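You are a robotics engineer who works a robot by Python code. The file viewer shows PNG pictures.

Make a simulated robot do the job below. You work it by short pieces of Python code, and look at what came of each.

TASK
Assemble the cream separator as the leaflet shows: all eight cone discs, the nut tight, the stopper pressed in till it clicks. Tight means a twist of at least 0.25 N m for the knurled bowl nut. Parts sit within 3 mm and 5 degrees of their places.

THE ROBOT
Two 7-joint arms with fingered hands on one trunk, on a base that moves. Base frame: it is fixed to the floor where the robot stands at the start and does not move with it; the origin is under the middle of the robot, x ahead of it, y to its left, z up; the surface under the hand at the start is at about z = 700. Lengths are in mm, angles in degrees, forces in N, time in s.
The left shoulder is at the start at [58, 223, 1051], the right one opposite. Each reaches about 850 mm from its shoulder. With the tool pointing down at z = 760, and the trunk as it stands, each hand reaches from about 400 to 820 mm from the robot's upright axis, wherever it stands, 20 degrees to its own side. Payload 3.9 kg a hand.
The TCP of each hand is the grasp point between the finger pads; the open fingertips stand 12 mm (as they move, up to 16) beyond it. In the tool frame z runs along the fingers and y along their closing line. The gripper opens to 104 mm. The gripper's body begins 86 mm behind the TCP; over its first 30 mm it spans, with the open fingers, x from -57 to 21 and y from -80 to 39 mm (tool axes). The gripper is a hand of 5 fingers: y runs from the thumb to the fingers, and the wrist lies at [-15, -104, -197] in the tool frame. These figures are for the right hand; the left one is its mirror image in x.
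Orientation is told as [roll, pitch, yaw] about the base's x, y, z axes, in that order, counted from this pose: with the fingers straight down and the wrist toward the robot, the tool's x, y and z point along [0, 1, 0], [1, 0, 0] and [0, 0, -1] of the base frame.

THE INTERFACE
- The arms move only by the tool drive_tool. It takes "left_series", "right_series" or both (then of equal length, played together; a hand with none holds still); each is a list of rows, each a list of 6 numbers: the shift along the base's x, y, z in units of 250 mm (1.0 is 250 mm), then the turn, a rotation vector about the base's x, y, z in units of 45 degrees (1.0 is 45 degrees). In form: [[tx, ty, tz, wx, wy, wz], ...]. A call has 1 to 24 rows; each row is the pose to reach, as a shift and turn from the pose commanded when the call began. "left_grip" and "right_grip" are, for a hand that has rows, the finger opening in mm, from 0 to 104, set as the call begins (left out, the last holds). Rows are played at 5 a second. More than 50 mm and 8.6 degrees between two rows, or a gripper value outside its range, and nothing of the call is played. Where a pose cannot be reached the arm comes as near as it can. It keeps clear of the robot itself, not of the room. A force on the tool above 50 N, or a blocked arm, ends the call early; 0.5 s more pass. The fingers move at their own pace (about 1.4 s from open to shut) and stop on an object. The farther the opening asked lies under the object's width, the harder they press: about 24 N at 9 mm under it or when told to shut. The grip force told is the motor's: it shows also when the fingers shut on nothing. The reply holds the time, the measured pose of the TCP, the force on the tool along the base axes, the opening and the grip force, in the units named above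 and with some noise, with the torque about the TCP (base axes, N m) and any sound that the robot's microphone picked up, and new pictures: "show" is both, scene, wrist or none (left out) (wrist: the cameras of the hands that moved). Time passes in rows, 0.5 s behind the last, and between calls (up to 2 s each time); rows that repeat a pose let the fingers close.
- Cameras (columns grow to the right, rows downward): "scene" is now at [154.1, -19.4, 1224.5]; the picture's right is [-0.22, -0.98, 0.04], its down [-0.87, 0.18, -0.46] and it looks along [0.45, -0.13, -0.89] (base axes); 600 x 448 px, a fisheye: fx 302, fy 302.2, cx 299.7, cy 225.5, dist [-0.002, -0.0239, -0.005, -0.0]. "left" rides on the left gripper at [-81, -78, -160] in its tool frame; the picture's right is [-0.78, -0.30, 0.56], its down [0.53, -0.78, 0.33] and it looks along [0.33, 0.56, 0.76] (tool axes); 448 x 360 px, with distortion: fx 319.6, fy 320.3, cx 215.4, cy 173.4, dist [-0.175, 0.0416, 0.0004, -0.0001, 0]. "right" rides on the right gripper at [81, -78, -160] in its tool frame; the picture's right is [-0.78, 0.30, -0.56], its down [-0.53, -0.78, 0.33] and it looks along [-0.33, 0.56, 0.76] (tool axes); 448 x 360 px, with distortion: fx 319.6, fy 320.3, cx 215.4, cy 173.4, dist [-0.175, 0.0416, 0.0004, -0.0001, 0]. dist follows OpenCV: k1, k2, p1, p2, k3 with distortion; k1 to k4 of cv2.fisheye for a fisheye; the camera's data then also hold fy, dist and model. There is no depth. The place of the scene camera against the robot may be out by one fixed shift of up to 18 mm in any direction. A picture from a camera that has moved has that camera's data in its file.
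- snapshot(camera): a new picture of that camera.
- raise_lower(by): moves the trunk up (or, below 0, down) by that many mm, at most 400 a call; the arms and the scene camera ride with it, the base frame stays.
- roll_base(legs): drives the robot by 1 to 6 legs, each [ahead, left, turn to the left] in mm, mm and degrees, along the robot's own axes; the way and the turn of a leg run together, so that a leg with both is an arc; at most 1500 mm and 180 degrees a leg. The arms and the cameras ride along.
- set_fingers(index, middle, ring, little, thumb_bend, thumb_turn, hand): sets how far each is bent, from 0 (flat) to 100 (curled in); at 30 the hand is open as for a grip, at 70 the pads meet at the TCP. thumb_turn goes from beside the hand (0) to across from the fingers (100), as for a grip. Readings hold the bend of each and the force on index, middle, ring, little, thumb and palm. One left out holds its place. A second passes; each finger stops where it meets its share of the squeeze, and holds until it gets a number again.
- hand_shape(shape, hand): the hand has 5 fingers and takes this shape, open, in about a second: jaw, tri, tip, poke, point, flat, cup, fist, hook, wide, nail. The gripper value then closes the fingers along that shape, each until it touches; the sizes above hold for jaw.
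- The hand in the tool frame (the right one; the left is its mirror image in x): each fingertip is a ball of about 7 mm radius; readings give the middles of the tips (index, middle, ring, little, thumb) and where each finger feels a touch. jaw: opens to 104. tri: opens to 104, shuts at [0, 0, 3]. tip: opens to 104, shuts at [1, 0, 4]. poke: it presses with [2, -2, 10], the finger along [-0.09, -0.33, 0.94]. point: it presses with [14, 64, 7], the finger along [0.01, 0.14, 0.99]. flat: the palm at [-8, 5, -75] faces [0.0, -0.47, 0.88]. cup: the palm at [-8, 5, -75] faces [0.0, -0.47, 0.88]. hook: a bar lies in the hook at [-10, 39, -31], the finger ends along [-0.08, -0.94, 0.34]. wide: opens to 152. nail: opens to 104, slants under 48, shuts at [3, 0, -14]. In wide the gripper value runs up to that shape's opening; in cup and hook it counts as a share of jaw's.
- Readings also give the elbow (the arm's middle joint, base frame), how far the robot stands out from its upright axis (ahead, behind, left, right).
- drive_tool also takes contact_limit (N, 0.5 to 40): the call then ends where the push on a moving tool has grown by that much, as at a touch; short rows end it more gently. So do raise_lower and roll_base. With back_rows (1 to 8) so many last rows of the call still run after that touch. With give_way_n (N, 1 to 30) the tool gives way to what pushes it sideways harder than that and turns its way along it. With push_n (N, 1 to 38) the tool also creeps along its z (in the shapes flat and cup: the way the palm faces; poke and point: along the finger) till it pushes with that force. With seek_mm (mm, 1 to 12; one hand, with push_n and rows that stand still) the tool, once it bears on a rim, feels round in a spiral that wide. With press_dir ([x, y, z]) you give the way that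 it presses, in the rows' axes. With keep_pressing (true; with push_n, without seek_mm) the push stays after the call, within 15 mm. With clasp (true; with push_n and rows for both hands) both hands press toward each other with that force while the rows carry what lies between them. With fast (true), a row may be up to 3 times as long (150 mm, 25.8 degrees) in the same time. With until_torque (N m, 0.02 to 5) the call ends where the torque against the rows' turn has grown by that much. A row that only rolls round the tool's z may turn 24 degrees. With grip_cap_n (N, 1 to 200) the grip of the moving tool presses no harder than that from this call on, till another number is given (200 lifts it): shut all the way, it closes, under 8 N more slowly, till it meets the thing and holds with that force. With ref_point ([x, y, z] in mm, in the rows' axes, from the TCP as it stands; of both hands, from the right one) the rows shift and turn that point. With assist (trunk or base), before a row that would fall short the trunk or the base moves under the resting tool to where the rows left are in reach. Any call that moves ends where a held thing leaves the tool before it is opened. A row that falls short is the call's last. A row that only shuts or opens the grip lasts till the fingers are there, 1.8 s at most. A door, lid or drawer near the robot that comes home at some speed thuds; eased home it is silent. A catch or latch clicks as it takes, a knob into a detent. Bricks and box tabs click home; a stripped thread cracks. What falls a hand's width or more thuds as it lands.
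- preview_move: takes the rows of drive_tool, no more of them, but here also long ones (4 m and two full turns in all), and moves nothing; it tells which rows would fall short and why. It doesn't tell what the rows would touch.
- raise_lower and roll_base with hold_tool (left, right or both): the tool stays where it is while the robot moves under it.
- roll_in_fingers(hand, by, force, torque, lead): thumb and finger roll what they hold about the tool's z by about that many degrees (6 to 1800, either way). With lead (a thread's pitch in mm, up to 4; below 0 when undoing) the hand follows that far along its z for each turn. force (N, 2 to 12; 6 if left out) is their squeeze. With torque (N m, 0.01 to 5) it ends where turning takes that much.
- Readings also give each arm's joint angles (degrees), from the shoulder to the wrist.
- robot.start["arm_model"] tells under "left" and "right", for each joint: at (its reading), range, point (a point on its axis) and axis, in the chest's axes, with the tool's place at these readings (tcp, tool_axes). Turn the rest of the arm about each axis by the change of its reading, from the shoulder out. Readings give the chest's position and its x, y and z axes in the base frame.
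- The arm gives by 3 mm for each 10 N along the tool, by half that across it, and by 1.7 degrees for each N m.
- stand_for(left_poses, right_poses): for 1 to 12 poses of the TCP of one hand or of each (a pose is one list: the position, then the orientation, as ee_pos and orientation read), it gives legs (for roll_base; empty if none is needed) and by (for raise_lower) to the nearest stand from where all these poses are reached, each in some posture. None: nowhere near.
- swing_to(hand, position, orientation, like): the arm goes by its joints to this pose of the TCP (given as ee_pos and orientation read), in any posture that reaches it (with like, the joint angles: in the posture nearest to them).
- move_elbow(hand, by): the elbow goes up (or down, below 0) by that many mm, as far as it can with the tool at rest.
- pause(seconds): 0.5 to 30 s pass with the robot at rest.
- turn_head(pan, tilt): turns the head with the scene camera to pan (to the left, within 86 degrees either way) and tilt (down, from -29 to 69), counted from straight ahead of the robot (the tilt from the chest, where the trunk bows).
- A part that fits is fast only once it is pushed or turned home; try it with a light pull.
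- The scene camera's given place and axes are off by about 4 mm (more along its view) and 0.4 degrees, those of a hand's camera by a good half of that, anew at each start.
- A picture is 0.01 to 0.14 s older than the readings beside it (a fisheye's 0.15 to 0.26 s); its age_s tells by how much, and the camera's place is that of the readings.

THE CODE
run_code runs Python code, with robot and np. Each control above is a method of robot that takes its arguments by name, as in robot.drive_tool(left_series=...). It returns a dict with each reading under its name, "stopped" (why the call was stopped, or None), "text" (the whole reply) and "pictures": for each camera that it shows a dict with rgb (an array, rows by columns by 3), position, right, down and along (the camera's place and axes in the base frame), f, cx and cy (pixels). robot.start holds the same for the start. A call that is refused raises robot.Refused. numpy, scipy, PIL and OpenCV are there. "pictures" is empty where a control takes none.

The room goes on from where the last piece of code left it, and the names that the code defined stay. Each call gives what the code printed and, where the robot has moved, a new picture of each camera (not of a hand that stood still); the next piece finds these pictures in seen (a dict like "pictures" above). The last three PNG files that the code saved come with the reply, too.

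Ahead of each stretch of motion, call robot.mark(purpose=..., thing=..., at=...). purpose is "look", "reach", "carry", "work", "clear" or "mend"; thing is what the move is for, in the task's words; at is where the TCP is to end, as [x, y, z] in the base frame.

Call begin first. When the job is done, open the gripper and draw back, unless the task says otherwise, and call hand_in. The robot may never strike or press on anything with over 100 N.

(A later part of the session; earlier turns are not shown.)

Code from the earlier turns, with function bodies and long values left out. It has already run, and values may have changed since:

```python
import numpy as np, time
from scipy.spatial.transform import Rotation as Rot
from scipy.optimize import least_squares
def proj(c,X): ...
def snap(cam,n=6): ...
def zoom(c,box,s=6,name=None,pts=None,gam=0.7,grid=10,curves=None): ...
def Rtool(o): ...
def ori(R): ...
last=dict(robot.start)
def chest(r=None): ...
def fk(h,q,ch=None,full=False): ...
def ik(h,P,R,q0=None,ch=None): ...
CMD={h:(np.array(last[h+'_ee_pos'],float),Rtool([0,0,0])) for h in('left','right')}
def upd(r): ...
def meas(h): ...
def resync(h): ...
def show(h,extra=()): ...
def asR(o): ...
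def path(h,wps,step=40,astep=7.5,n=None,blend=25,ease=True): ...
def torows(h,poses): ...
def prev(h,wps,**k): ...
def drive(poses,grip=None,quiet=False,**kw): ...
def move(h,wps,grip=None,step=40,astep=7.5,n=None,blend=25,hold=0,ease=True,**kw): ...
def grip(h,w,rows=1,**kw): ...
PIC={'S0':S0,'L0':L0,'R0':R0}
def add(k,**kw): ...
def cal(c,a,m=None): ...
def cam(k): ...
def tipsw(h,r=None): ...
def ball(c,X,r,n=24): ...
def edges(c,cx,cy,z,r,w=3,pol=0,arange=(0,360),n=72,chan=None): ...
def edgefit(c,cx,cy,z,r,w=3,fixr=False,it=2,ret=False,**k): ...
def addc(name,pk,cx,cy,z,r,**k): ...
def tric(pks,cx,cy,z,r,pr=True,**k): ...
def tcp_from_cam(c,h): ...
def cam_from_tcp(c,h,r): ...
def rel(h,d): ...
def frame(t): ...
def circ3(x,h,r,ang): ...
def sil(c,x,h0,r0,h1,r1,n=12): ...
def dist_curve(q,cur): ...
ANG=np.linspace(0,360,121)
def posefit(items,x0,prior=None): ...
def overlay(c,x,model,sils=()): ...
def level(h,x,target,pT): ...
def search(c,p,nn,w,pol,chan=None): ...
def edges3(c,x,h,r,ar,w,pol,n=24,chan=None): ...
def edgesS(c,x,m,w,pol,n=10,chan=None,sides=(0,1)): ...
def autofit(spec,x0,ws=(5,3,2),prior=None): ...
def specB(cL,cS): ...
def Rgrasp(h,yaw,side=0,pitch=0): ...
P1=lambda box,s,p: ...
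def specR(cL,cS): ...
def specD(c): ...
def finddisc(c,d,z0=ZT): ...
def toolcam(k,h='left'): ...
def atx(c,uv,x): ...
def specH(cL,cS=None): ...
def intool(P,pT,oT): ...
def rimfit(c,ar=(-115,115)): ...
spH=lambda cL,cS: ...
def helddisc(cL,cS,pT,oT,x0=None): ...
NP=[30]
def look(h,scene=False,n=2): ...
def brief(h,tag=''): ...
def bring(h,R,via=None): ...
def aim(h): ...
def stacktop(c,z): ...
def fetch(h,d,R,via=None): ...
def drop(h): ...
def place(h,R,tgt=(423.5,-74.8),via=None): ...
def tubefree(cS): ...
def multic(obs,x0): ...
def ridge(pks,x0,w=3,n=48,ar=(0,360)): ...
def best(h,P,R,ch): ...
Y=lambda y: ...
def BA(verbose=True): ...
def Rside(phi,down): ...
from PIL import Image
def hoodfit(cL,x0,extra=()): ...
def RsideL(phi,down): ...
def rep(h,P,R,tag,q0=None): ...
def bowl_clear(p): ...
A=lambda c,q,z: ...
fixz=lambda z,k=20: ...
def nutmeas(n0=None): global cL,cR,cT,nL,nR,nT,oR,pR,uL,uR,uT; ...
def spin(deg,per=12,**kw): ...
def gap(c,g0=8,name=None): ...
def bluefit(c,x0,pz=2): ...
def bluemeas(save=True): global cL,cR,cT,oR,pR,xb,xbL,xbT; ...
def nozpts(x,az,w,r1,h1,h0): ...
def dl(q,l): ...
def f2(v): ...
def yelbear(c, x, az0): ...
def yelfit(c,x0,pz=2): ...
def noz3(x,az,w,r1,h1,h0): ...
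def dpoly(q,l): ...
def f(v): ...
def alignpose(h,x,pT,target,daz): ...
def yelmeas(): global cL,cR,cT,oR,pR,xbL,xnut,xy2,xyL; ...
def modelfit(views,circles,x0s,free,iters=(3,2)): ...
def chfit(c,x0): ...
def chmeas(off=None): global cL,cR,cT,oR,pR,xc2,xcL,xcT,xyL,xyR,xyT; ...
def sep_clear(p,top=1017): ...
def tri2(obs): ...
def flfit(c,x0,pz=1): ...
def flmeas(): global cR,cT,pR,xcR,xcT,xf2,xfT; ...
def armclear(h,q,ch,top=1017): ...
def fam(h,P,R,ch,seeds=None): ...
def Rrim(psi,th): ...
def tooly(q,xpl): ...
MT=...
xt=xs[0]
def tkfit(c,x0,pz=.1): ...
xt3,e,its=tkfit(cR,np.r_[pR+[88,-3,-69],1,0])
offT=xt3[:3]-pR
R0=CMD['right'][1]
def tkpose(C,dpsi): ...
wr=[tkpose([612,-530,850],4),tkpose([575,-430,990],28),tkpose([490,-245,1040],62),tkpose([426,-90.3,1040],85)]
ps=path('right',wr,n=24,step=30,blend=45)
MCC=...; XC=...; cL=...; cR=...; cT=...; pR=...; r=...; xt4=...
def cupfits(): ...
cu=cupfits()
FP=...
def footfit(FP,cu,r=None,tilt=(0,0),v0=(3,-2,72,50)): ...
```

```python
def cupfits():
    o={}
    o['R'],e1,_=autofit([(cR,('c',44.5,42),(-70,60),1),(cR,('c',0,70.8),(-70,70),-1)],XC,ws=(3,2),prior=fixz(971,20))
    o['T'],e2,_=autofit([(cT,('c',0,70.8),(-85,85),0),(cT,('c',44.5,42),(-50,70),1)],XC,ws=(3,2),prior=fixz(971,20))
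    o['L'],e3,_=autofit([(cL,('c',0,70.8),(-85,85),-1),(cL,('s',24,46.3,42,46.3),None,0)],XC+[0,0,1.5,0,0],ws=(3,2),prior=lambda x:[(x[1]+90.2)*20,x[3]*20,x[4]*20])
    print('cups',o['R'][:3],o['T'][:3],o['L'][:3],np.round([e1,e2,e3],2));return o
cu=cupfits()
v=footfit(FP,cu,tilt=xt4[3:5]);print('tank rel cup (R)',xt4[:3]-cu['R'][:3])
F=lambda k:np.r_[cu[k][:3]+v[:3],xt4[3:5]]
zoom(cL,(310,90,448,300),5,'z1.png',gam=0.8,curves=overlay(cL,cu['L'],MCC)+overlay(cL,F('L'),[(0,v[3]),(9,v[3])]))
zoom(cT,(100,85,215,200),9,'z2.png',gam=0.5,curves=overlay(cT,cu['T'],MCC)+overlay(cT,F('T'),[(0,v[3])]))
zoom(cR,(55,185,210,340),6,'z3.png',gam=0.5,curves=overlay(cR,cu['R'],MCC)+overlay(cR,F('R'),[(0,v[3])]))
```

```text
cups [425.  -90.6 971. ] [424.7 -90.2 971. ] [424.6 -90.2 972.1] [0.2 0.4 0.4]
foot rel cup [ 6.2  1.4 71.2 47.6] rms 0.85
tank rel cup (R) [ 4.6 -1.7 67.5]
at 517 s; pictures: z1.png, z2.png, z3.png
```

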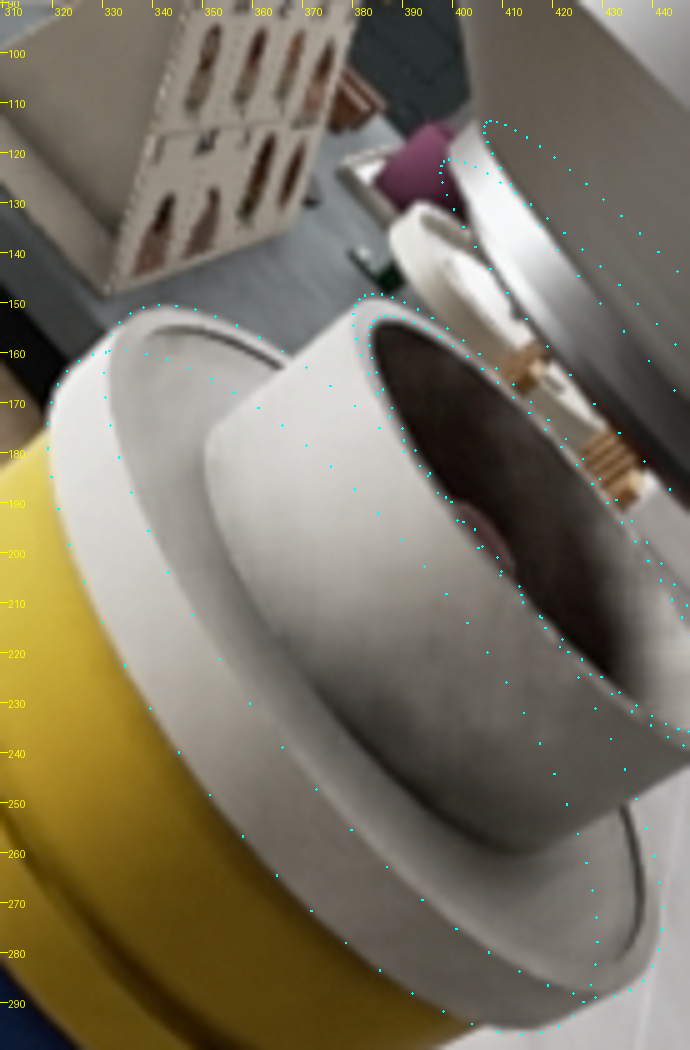

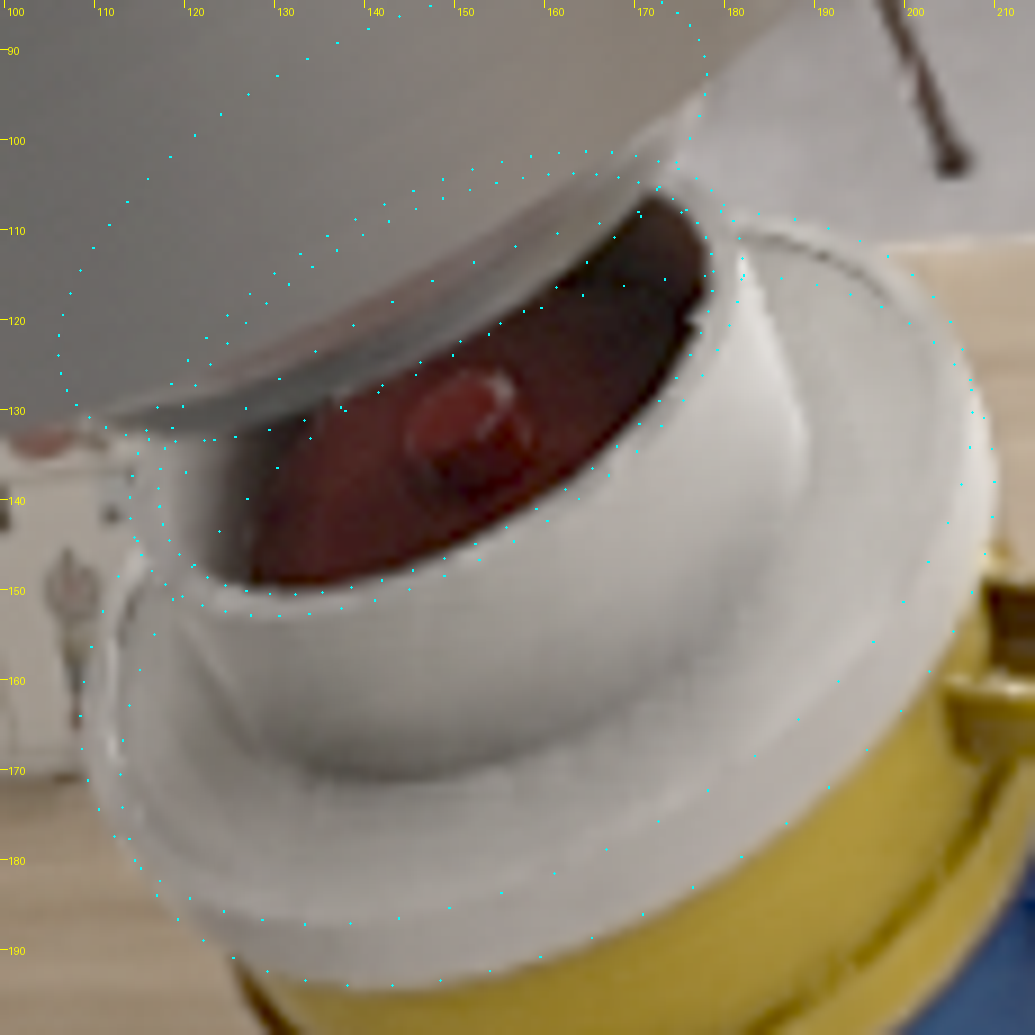

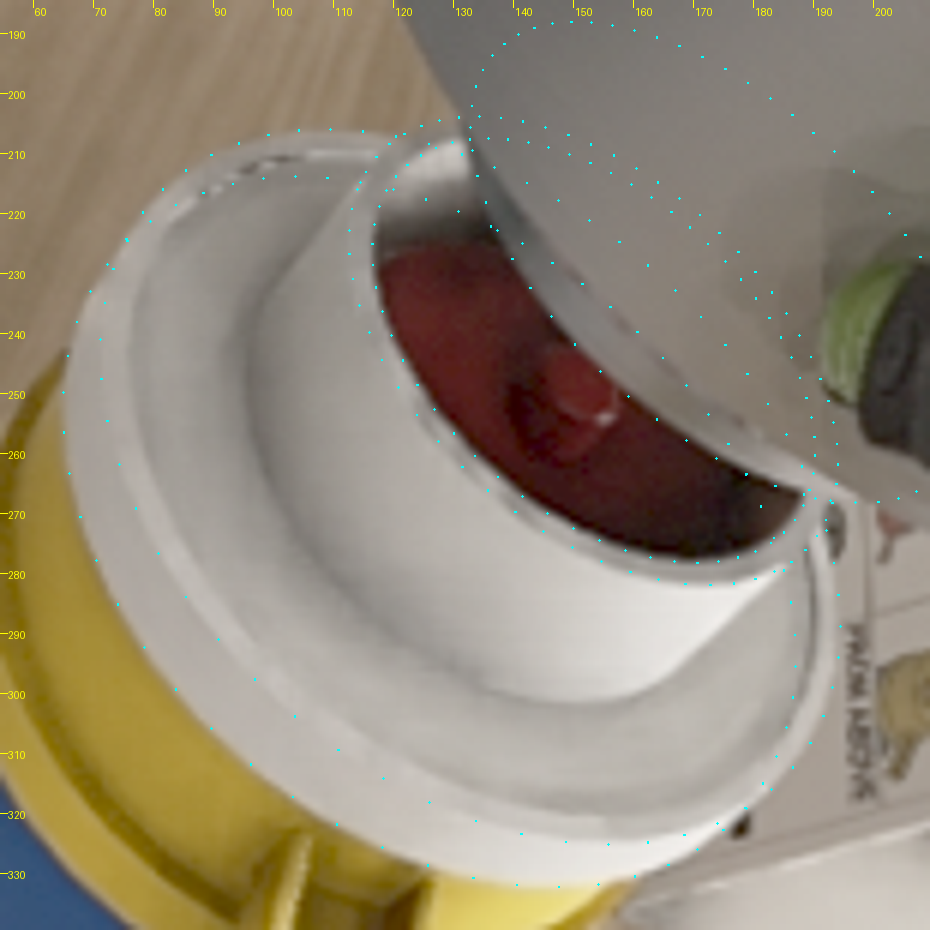

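```python
zoom(cT,(30,0,215,150),5,'z2.png',gam=0.6)
cams={'R':cR,'T':cT,'L':cL}
v0=np.r_[xt4[:3]-cu['R'][:3],xt4[3:5]]
def X(k,v): return np.r_[cu[k][:3]+v[:3],v[3:5]]
E=[('R',96.9,93.2,(-110,-15),0),('R',96.7,88.8,(-215,-120),0),('R',40.4,85.1,(-75,-30),0),('T',96.9,93.2,(-60,25),0),('T',96.9,93.2,(-200,-120),0),('T',40.4,85.1,(-75,-35),0),('T',40.4,85.1,(35,60),0),('L',40.4,85.1,(-100,-10),0)]
v=np.r_[v0,3.7,47.6]
for w in(4,2.5):
    Q=[(k,h,r_,edges3(cams[k],X(k,v),h,r_,ar,w if k!='T' else w*.7,pol,n=14)) for k,h,r_,ar,pol in E]
    def f(v):
        r=[dist_curve(q,proj(cams[k],circ3(X(k,v),h,r_,ANG))) for k,h,r_,q in Q if len(q)]
        r+=[dist_curve(np.array(q,float),proj(cams[k],circ3(X(k,v),v[5],v[6],ANG)))*1.5 for k,q in FP.items()]
        return np.concatenate(r)
    s=least_squares(f,v,loss='soft_l1',f_scale=0.5);v=s.x;print(v,np.sqrt(np.mean(s.fun**2)),[len(q[3]) for q in Q])
print(s.fun[-25:])
zoom(cL,(375,0,448,210),5,'z1.png',gam=0.8,curves=overlay(cL,X('L',v),[(v[5],v[6]),(v[5]+9,v[6]),(40.4,85.1),(0,41.3)]))
for k in PIC:
    if 'leaf' in k.lower(): print(k,PIC[k]['rgb'].shape)
c=cam('R95');zoom(cam('Lleaf'),(0,0,448,360),2,'z3.png',gam=0.8,grid=20)
```

```text
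[ 3.8  0.5 66.8  1.1  0.2  3.7 45.5] 1.3478628699818218 [12, 11, 14, 14, 14, 14, 13, 8]
[ 3.9  1.  66.5  1.2  0.   4.1 45.9] 1.1581249479405202 [12, 10, 14, 11, 14, 13, 13, 9]
[ 8.1 -2.1 -1.1 -0.3  1.   1.4  2.4  0.7 -1.6 -1.7 -1.9 -2.6 -2.7 -1.6 -0.9 -0.1  0.3  0.3  0.1  0.8  0.8 -0.1 -0.1 -0.   1.2]
Lleaf (360, 448, 3)
at 517 s; pictures: z2.png, z1.png, z3.png
```

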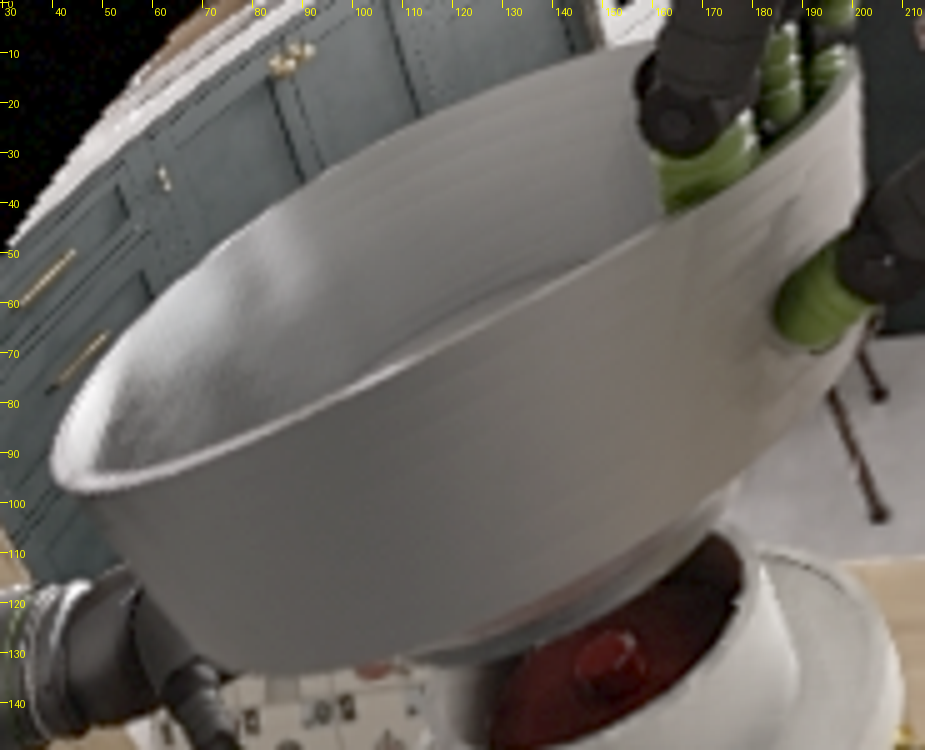

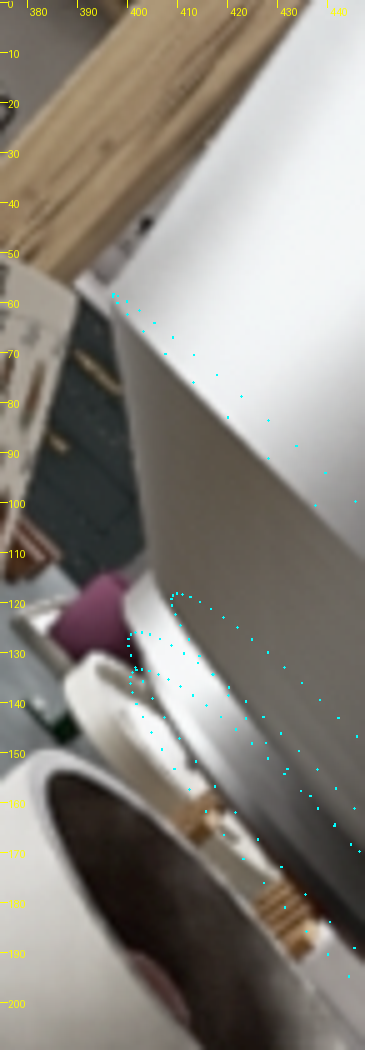

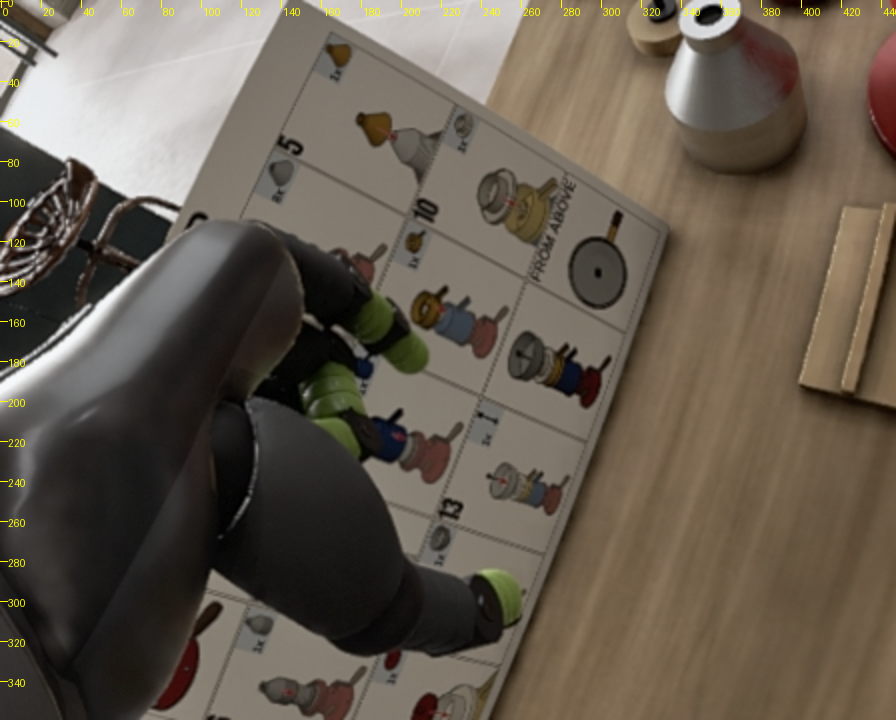

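```python
print([ (k,PIC[k].get('age_s')) for k in list(PIC)[-3:]])
cR2,_,pR2,oR2=look('right');cL2,_,_,_=look('left');k='T%d'%NP[0];PIC[k]=snap('scene',3);cT2=cam(k)
for a,b,box in((cR,cR2,(110,70,260,280)),(cL,cL2,(385,0,448,200)),(cT,cT2,(40,10,200,135))):
    d=np.abs(a['rgb'].astype(float)-b['rgb'].astype(float))[box[1]:box[3],box[0]:box[2]];print(d.mean().round(2),np.percentile(d,99).round(1),(a['position']-b['position']))
for rr in(47.5,49.5,51,52.5):
    def f(v):
        r=[dist_curve(q,proj(cams[k],circ3(X(k,v),h+v[6],r_,ANG))) for k,h,r_,q in Q if len(q)]
        r+=[dist_curve(np.array(q,float),proj(cams[k],circ3(X(k,v),v[5],rr,ANG)))*1.5 for k,q in FP.items()]
        return np.r_[np.concatenate(r),v[6]*10]
    s=least_squares(f,np.r_[v[:6],0],loss='soft_l1',f_scale=0.5);print(rr,s.x,np.sqrt(np.mean(s.fun**2)).round(2),s.fun[-26:-1])
zoom(cL2,(375,40,448,210),6,'z1.png',gam=0.8);zoom(cR2,(105,185,210,295),9,'z3.png',gam=0.5)
```

```text
[('R154', 0.023), ('L155', 0.041), ('T155', 0.168)]
4.5 32.0 [-1.   0.1  0.1]
6.46 64.0 [ 0.2  0.1 -0.2]
2.22 22.0 [-0.1 -0.   0.1]
47.5 [ 4.   1.6 66.4  1.2 -0.1  5.1  0. ] 1.07 [ 4.4 -2.3 -0.4  0.6  2.   2.6  3.6  1.9 -2.6 -2.1 -2.  -2.6 -2.6 -1.5 -0.9 -0.3 -0.5 -0.1 -0.1  0.8  0.8 -0.  -0.2 -0.3  0.6]
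49.5 [ 4.1  2.3 66.2  1.2 -0.2  6.3  0. ] 1.21 [ 0.1 -1.8  0.7  1.9  3.5  4.1  5.1  3.4 -3.7 -2.6 -2.2 -2.6 -2.5 -1.5 -1.  -0.6 -1.5 -0.7 -0.3  0.7  0.8 -0.1 -0.3 -0.7 -0.1]
51 [ 3.9  2.3 66.2  1.3 -0.2  7.5  0. ] 1.56 [-2.3 -0.3  2.6  4.   5.6  6.3  7.4  5.6 -4.1 -2.7 -2.1 -2.3 -2.2 -1.2 -0.9 -0.7 -2.2 -1.  -0.4  0.8  1.   0.1 -0.2 -0.7 -0.4]
52.5 [ 4.   2.7 66.1  1.3 -0.2  8.4 -0. ] 1.79 [-2.8  0.3  3.5  4.9  6.7  7.4  8.5  6.7 -4.7 -3.  -2.2 -2.4 -2.2 -1.3 -1.  -0.9 -2.8 -1.4 -0.6  0.6  0.9 -0.  -0.4 -1.1 -1. ]
at 519 s; pictures: z1.png, z3.png
```

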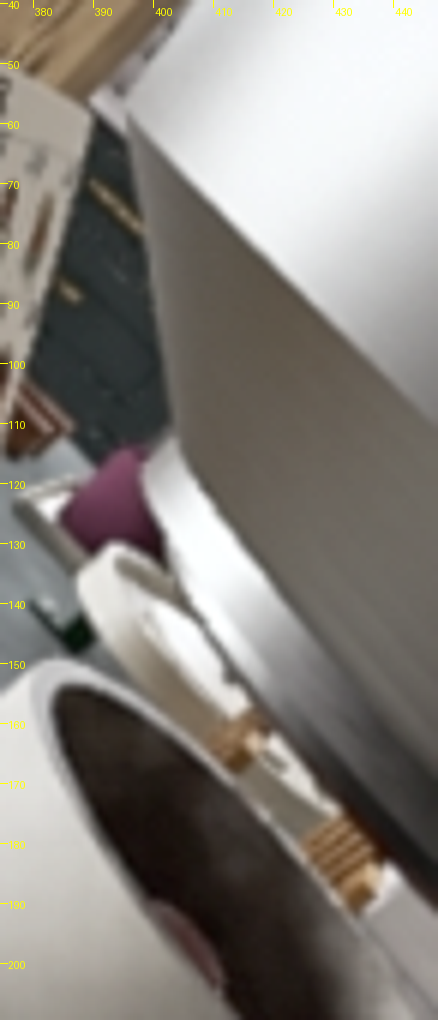

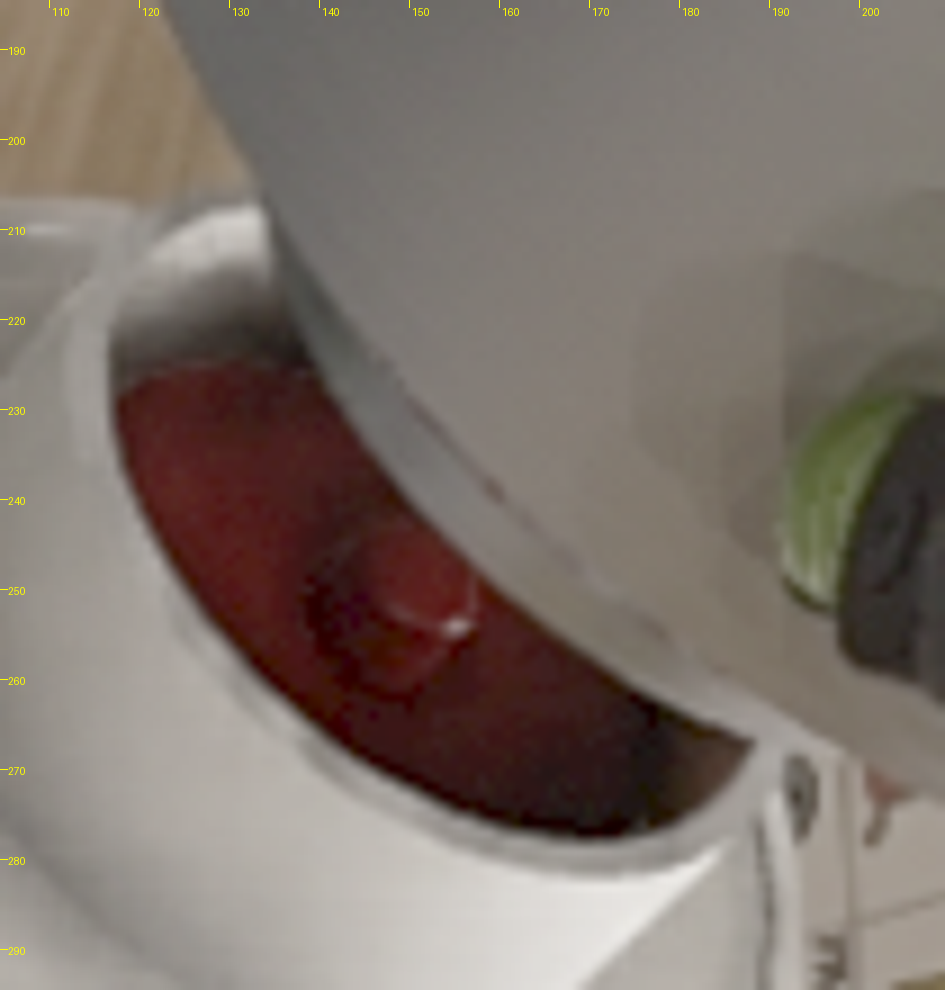

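```python
cR,cL,cT,pR=cR2,cL2,cT2,pR2;cams={'R':cR,'T':cT,'L':cL};cu=cupfits()
v=np.r_[5.5,0,66.5,1,0]
E=[('R',96.9,93.2,(-110,-30),0),('R',96.7,88.8,(-215,-140),0),('R',40.4,85.1,(-75,-35),0),('T',96.9,93.2,(-95,25),0),('T',96.9,93.2,(-200,-110),0),('T',40.4,85.1,(-75,-40),0),('T',40.4,85.1,(40,60),0),('L',40.4,85.1,(-80,-10),0)]
for w in(4,2.5):
    Q=[(k,h,r_,edges3(cams[k],X(k,v),h,r_,ar,w if k!='T' else w*.7,pol,n=14)) for k,h,r_,ar,pol in E]
    s=least_squares(lambda v:np.concatenate([dist_curve(q,proj(cams[k],circ3(X(k,v),h,r_,ANG))) for k,h,r_,q in Q if len(q)]),v,loss='soft_l1',f_scale=0.5);v=s.x
print(v,np.sqrt(np.mean(s.fun**2)),[(k,np.mean(dist_curve(q,proj(cams[k],circ3(X(k,v),h,r_,ANG)))).round(1)) for k,h,r_,q in Q if len(q)])
MM=[(96.9,93.2),(40.4,85.1),(5,50.7),(14,50.7)]
zoom(cL,(375,40,448,210),6,'z1.png',gam=0.8,curves=overlay(cL,X('L',v),MM)+overlay(cL,cu['L'],MCC[:1]),pts=np.vstack([q for k,h,r_,q in Q if k=='L']))
zoom(cT,(30,0,215,160),6,'z2.png',gam=0.6,curves=overlay(cT,X('T',v),MM[:3]),pts=np.vstack([q for k,h,r_,q in Q if k=='T']))
zoom(cR,(100,70,270,290),5,'z3.png',gam=0.5,curves=overlay(cR,X('R',v),MM[:3]),pts=np.vstack([q for k,h,r_,q in Q if k=='R']))
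```

```text
cups [426.  -90.8 971. ] [424.7 -90.2 971. ] [424.7 -90.2 972. ] [0.2 0.4 0.4]
[ 5.6  2.2 66.4  1.2 -0.5] 0.5726284619071502 [('R', np.float64(-0.5)), ('R', np.float64(0.5)), ('R', np.float64(0.0)), ('T', np.float64(-0.1)), ('T', np.float64(0.5)), ('T', np.float64(0.3)), ('T', np.float64(0.3)), ('L', np.float64(0.5))]
at 519 s; pictures: z1.png, z2.png, z3.png
```

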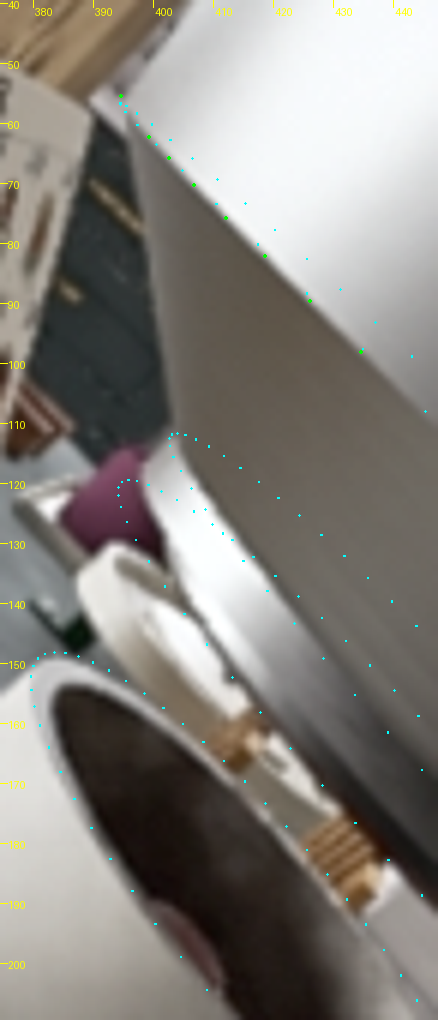

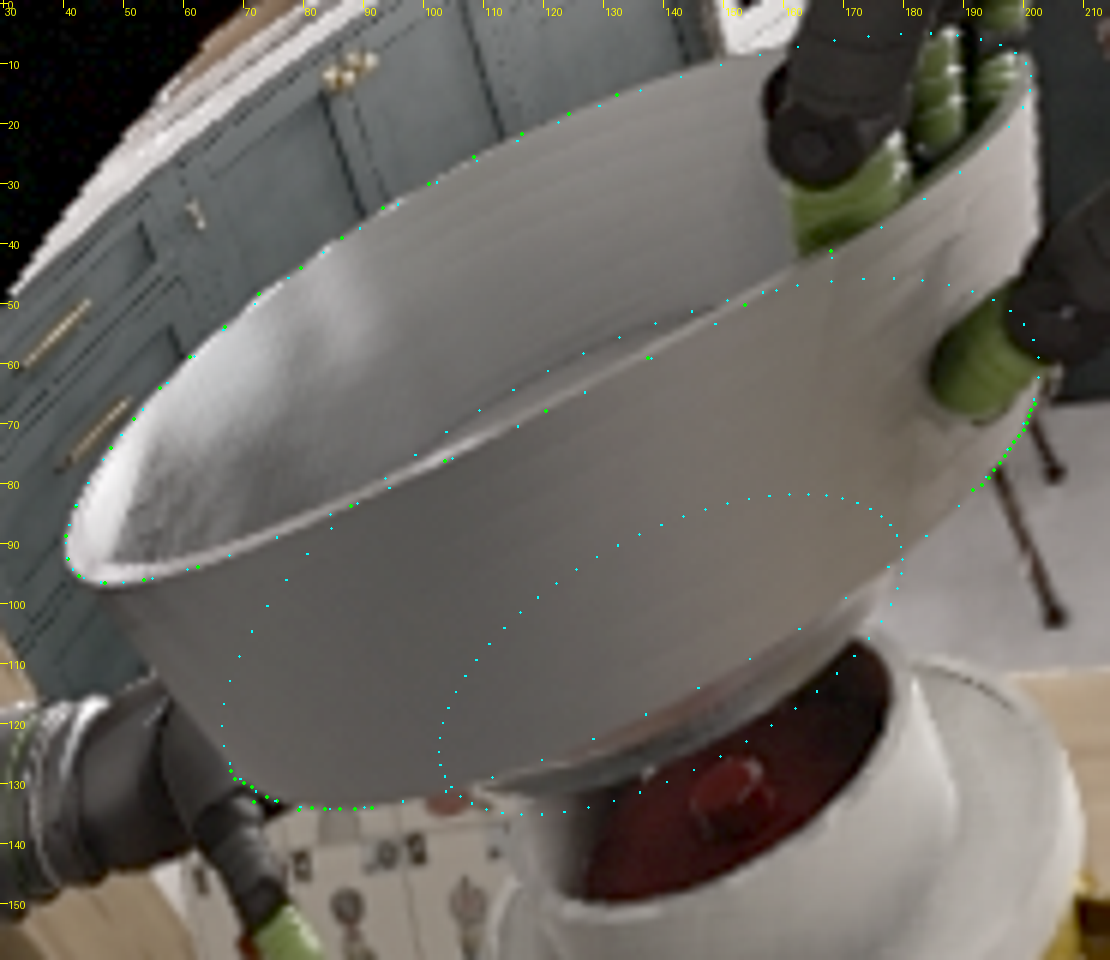

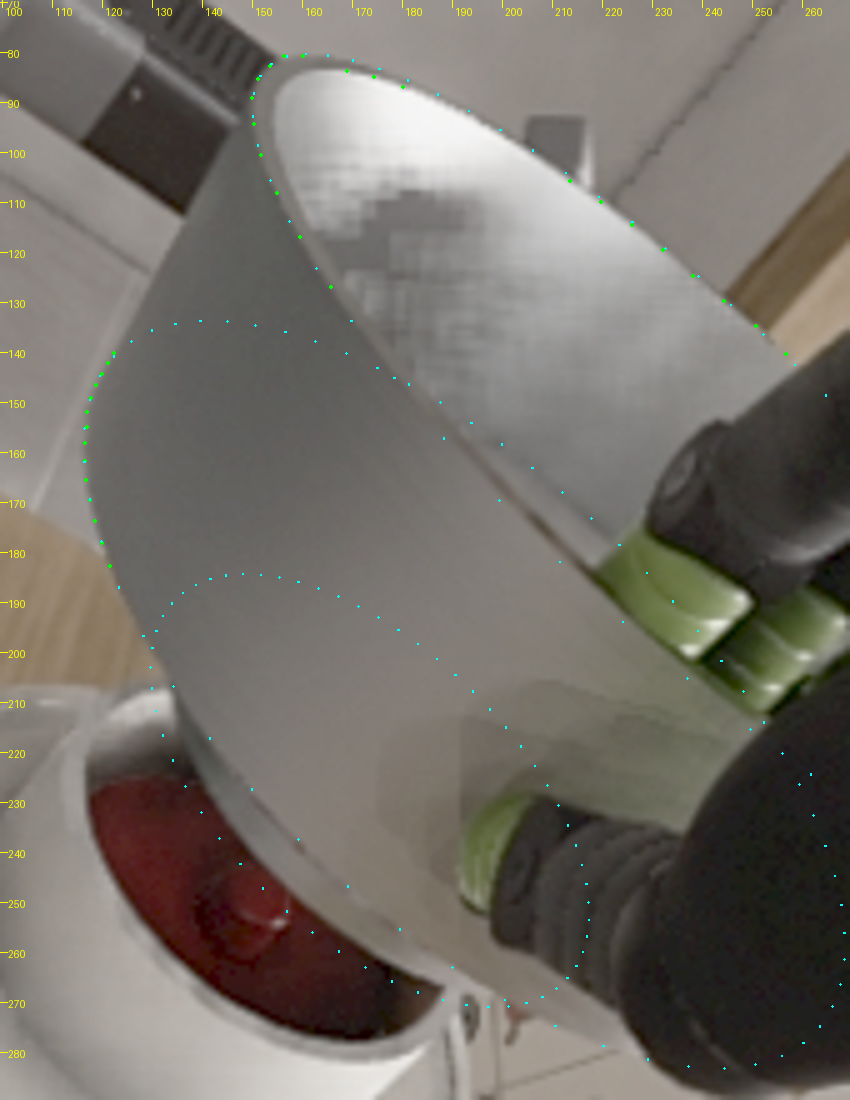

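```python
ks=[k for k in PIC if k[0]=='L'];print(ks[-6:])
c0=cam('L132')
a=zoom(c0,(385,105,448,200),8,None,gam=0.8);b=zoom(cL,(385,105,448,200),8,None,gam=0.8)
im=Image.new('RGB',(a.width*2,a.height));im.paste(a,(0,0));im.paste(b,(a.width,0));im.save('z1.png')
c0=cam('L113');a=zoom(c0,(385,105,448,200),8,None,gam=0.8);b=zoom(cL,(385,105,448,200),8,None,gam=0.8,curves=overlay(cL,X('L',v),[(4.7,47.8),(0,41.3)]))
im=Image.new('RGB',(a.width*2,a.height));im.paste(a,(0,0));im.paste(b,(a.width,0));im.save('z2.png')
c0=cam('L113');zoom(c0,(268,140,318,190),18,'z3.png',gam=0.6,curves=overlay(c0,xt,[(0,41.3),(4.7,47.8),(13,47.8)]))
```

```text
['L132', 'L136', 'L138', 'L140', 'L155', 'L157']
at 519 s; pictures: z1.png, z2.png, z3.png
```

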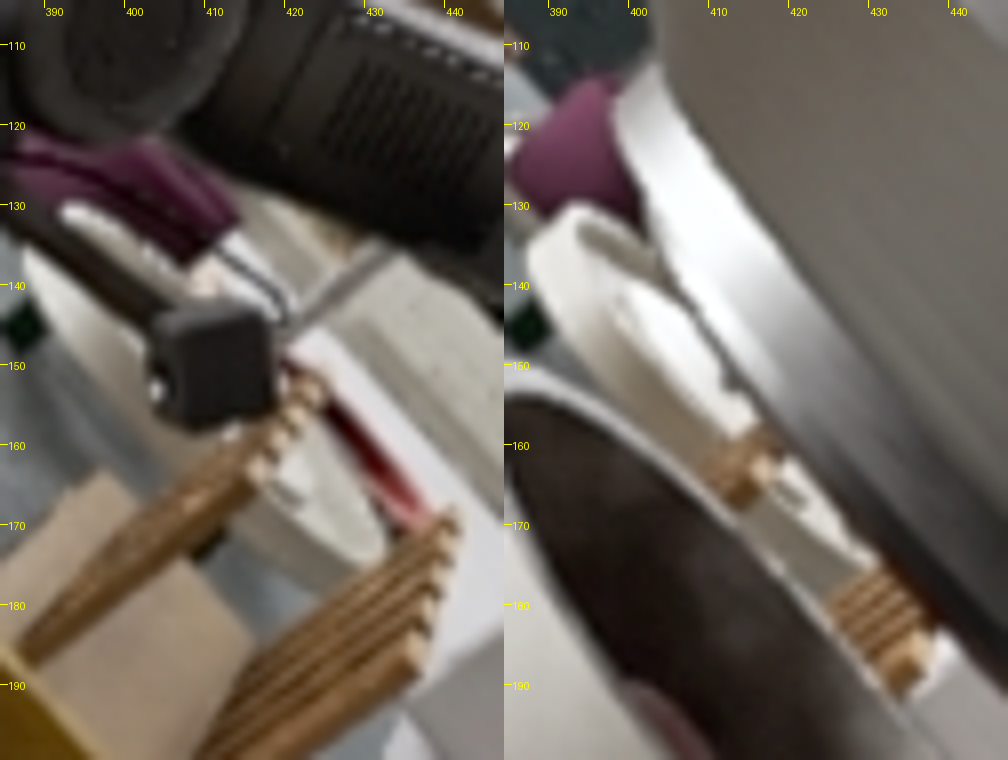

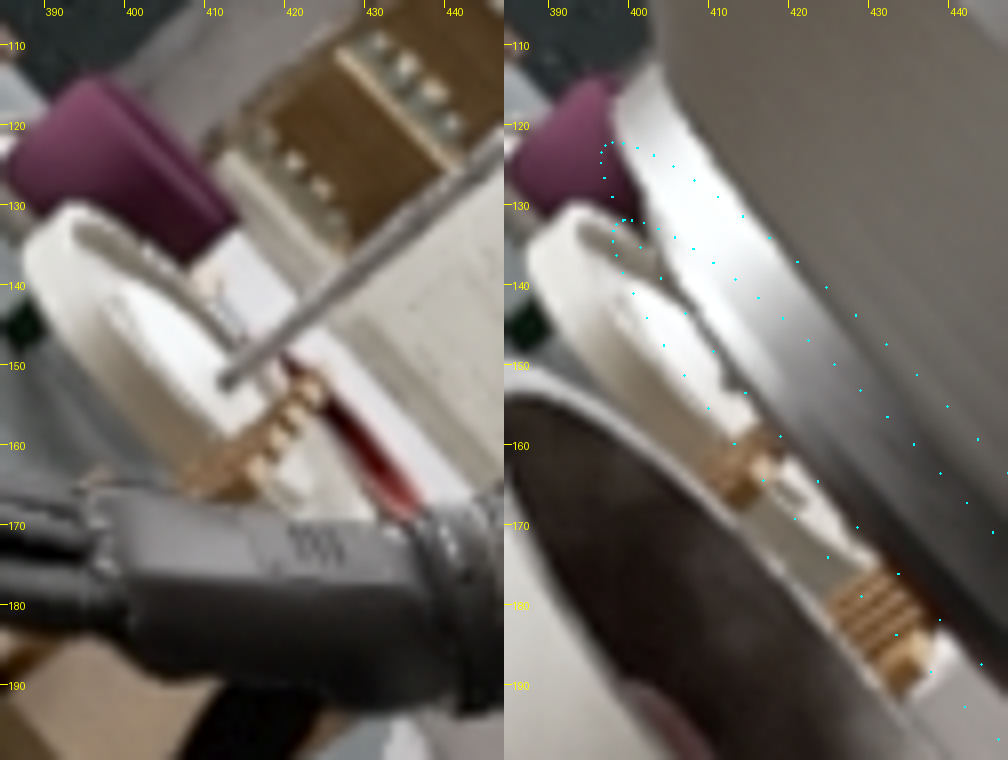

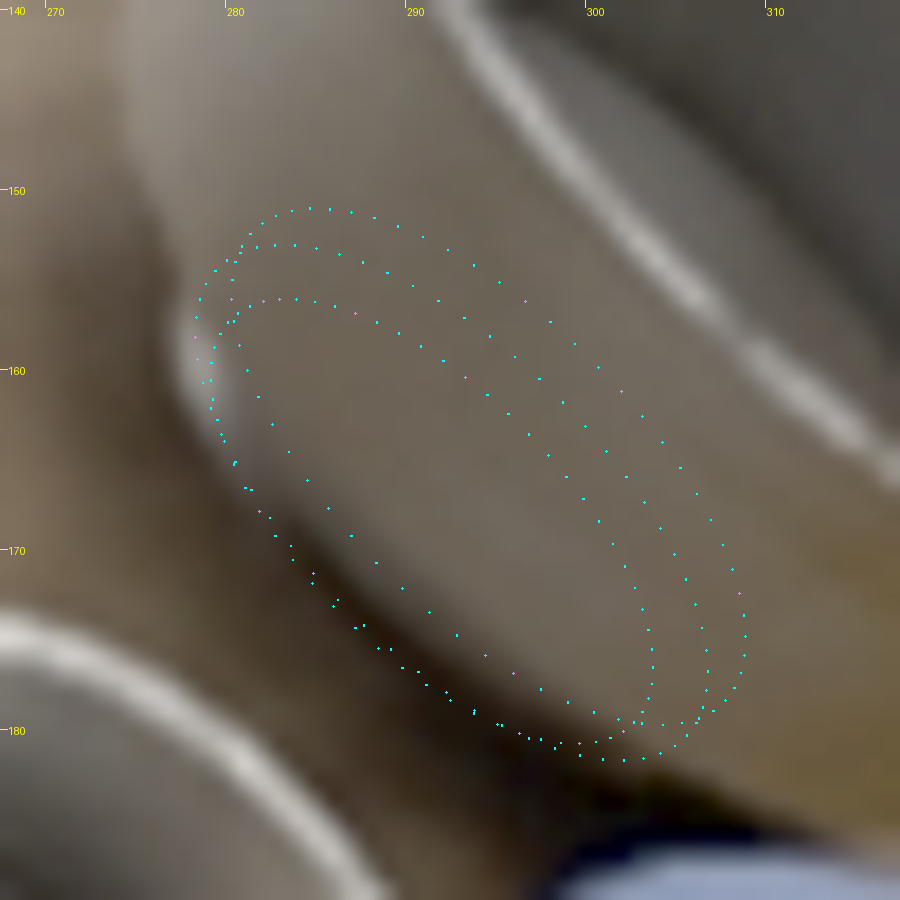

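```python
cR,_,pT,oT=look('right');cL,_,pL,oL=look('left')
NP[0]+=1;k='T%d'%NP[0];PIC[k]=snap('scene',3);cT=cam(k)
print(pT,oT)
zoom(cR,(0,0,448,360),2,'a.png',grid=40);zoom(cL,(0,0,448,360),2,'b.png',grid=40);zoom(cT,(150,30,450,260),4,'c.png',grid=20)
```

```text
[ 415.  -176.6 1107.5] [ -0.1 -32.9  90.3]
at 522 s; pictures: a.png, b.png, c.png
```

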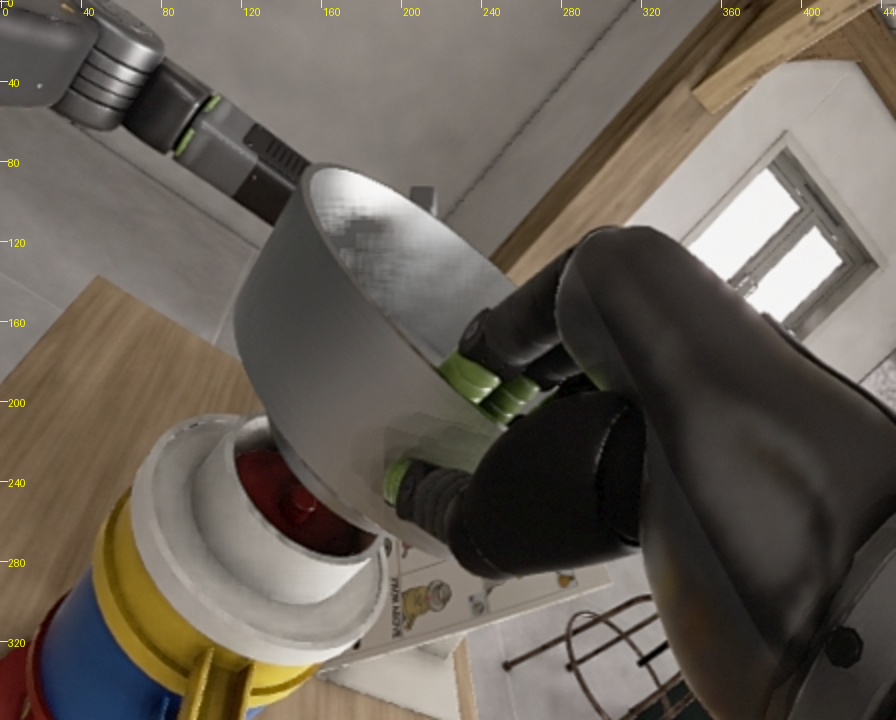

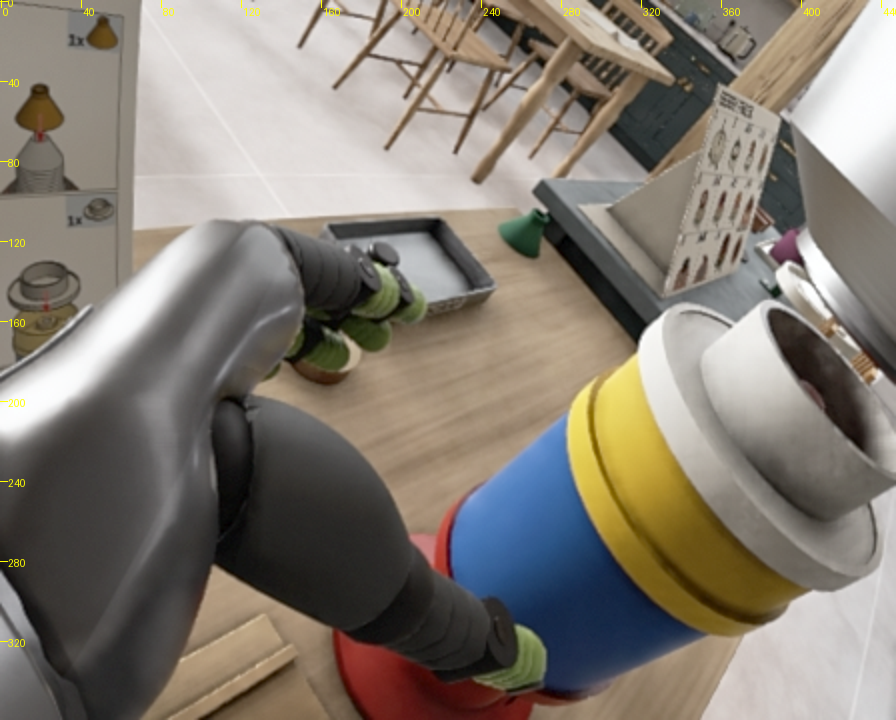

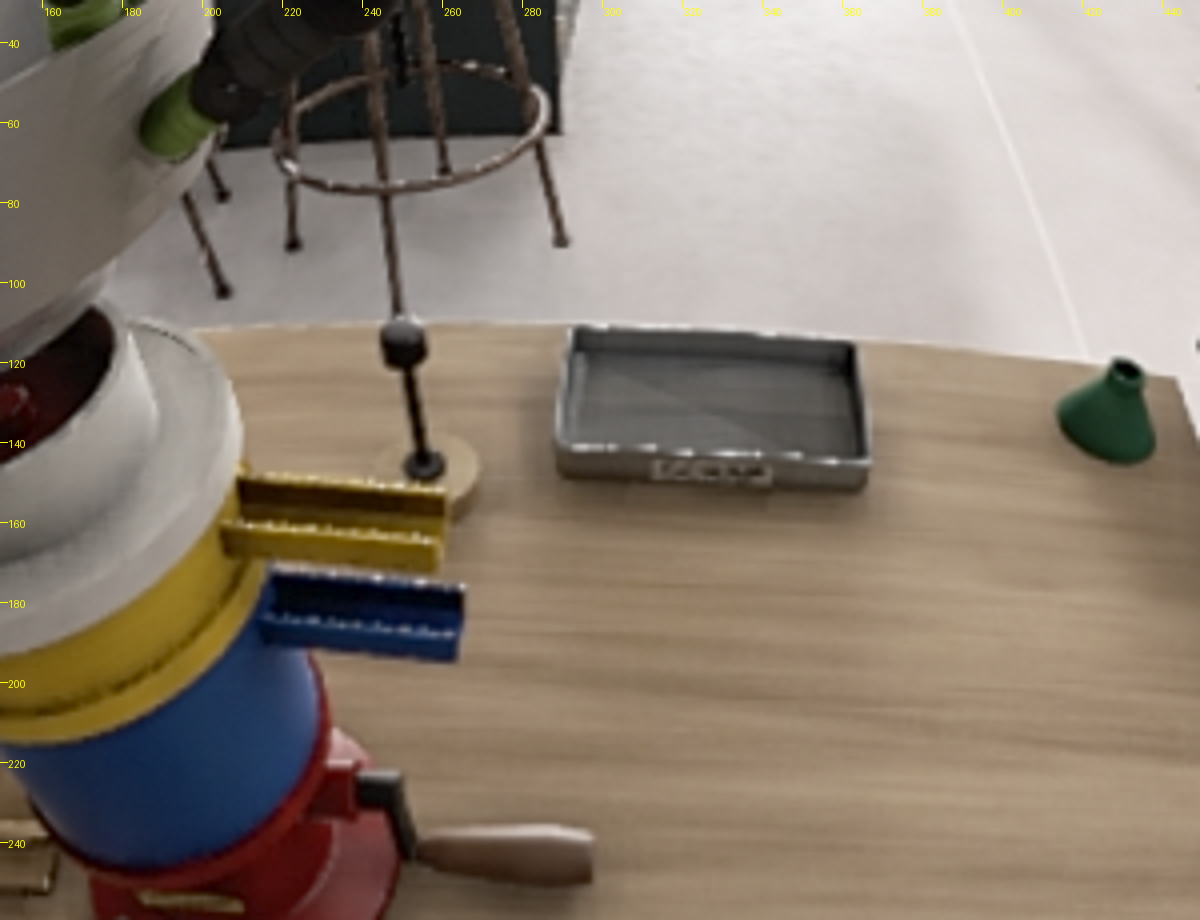

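```python
def joint(v0,E_=None,ws=(4,3,2),zp=0.3):
    global cu,cams
    cams={'R':cR,'T':cT,'L':cL}
    v=np.array(v0,float);E_=E_ or E
    for w in ws:
        its=[]
        for k,h,r,ar,pol in E_:
            q=edges3(cams[k],X(k,v),h,r,ar,w if k!='T' else max(1.5,w*.6),pol)
            if len(q): its.append((k,h,r,q))
        f=lambda v:np.concatenate([dist_curve(q,proj(cams[k],circ3(X(k,v),h,r,ANG))) for k,h,r,q in its]+[[v[3]*.05,v[4]*.05]])
        s=least_squares(f,v,loss='soft_l1',f_scale=0.5);v=s.x
    print('tank rel chamber',v.round(2),'rms',np.sqrt(np.mean(s.fun**2)).round(2));return v,its
cu=cupfits()
v,its=joint([5.6,2.2,66.4,1.2,-.5])
MTv=[(96.9,93.2),(96.7,88.8),(40.4,85.1),(14,48.5),(6,48.5)]
zoom(cT,(40,0,230,200),5,'c.png',grid=20,curves=overlay(cT,X('T',v),MTv)+overlay(cT,cu['T'],MCC[:2]))
zoom(cL,(340,40,448,280),5,'b.png',grid=20,curves=overlay(cL,X('L',v),MTv)+overlay(cL,cu['L'],MCC[:2]))
zoom(cR,(80,70,280,310),4,'a.png',grid=20,curves=overlay(cR,X('R',v),MTv)+overlay(cR,cu['R'],MCC[:2]))
```

```text
cups [426.  -90.8 971. ] [424.7 -90.2 971. ] [424.8 -90.2 972. ] [0.2 0.4 0.5]
tank rel chamber [ 5.   2.9 65.6  1.8 -0.6] rms 0.6
at 522 s; pictures: c.png, b.png, a.png
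```

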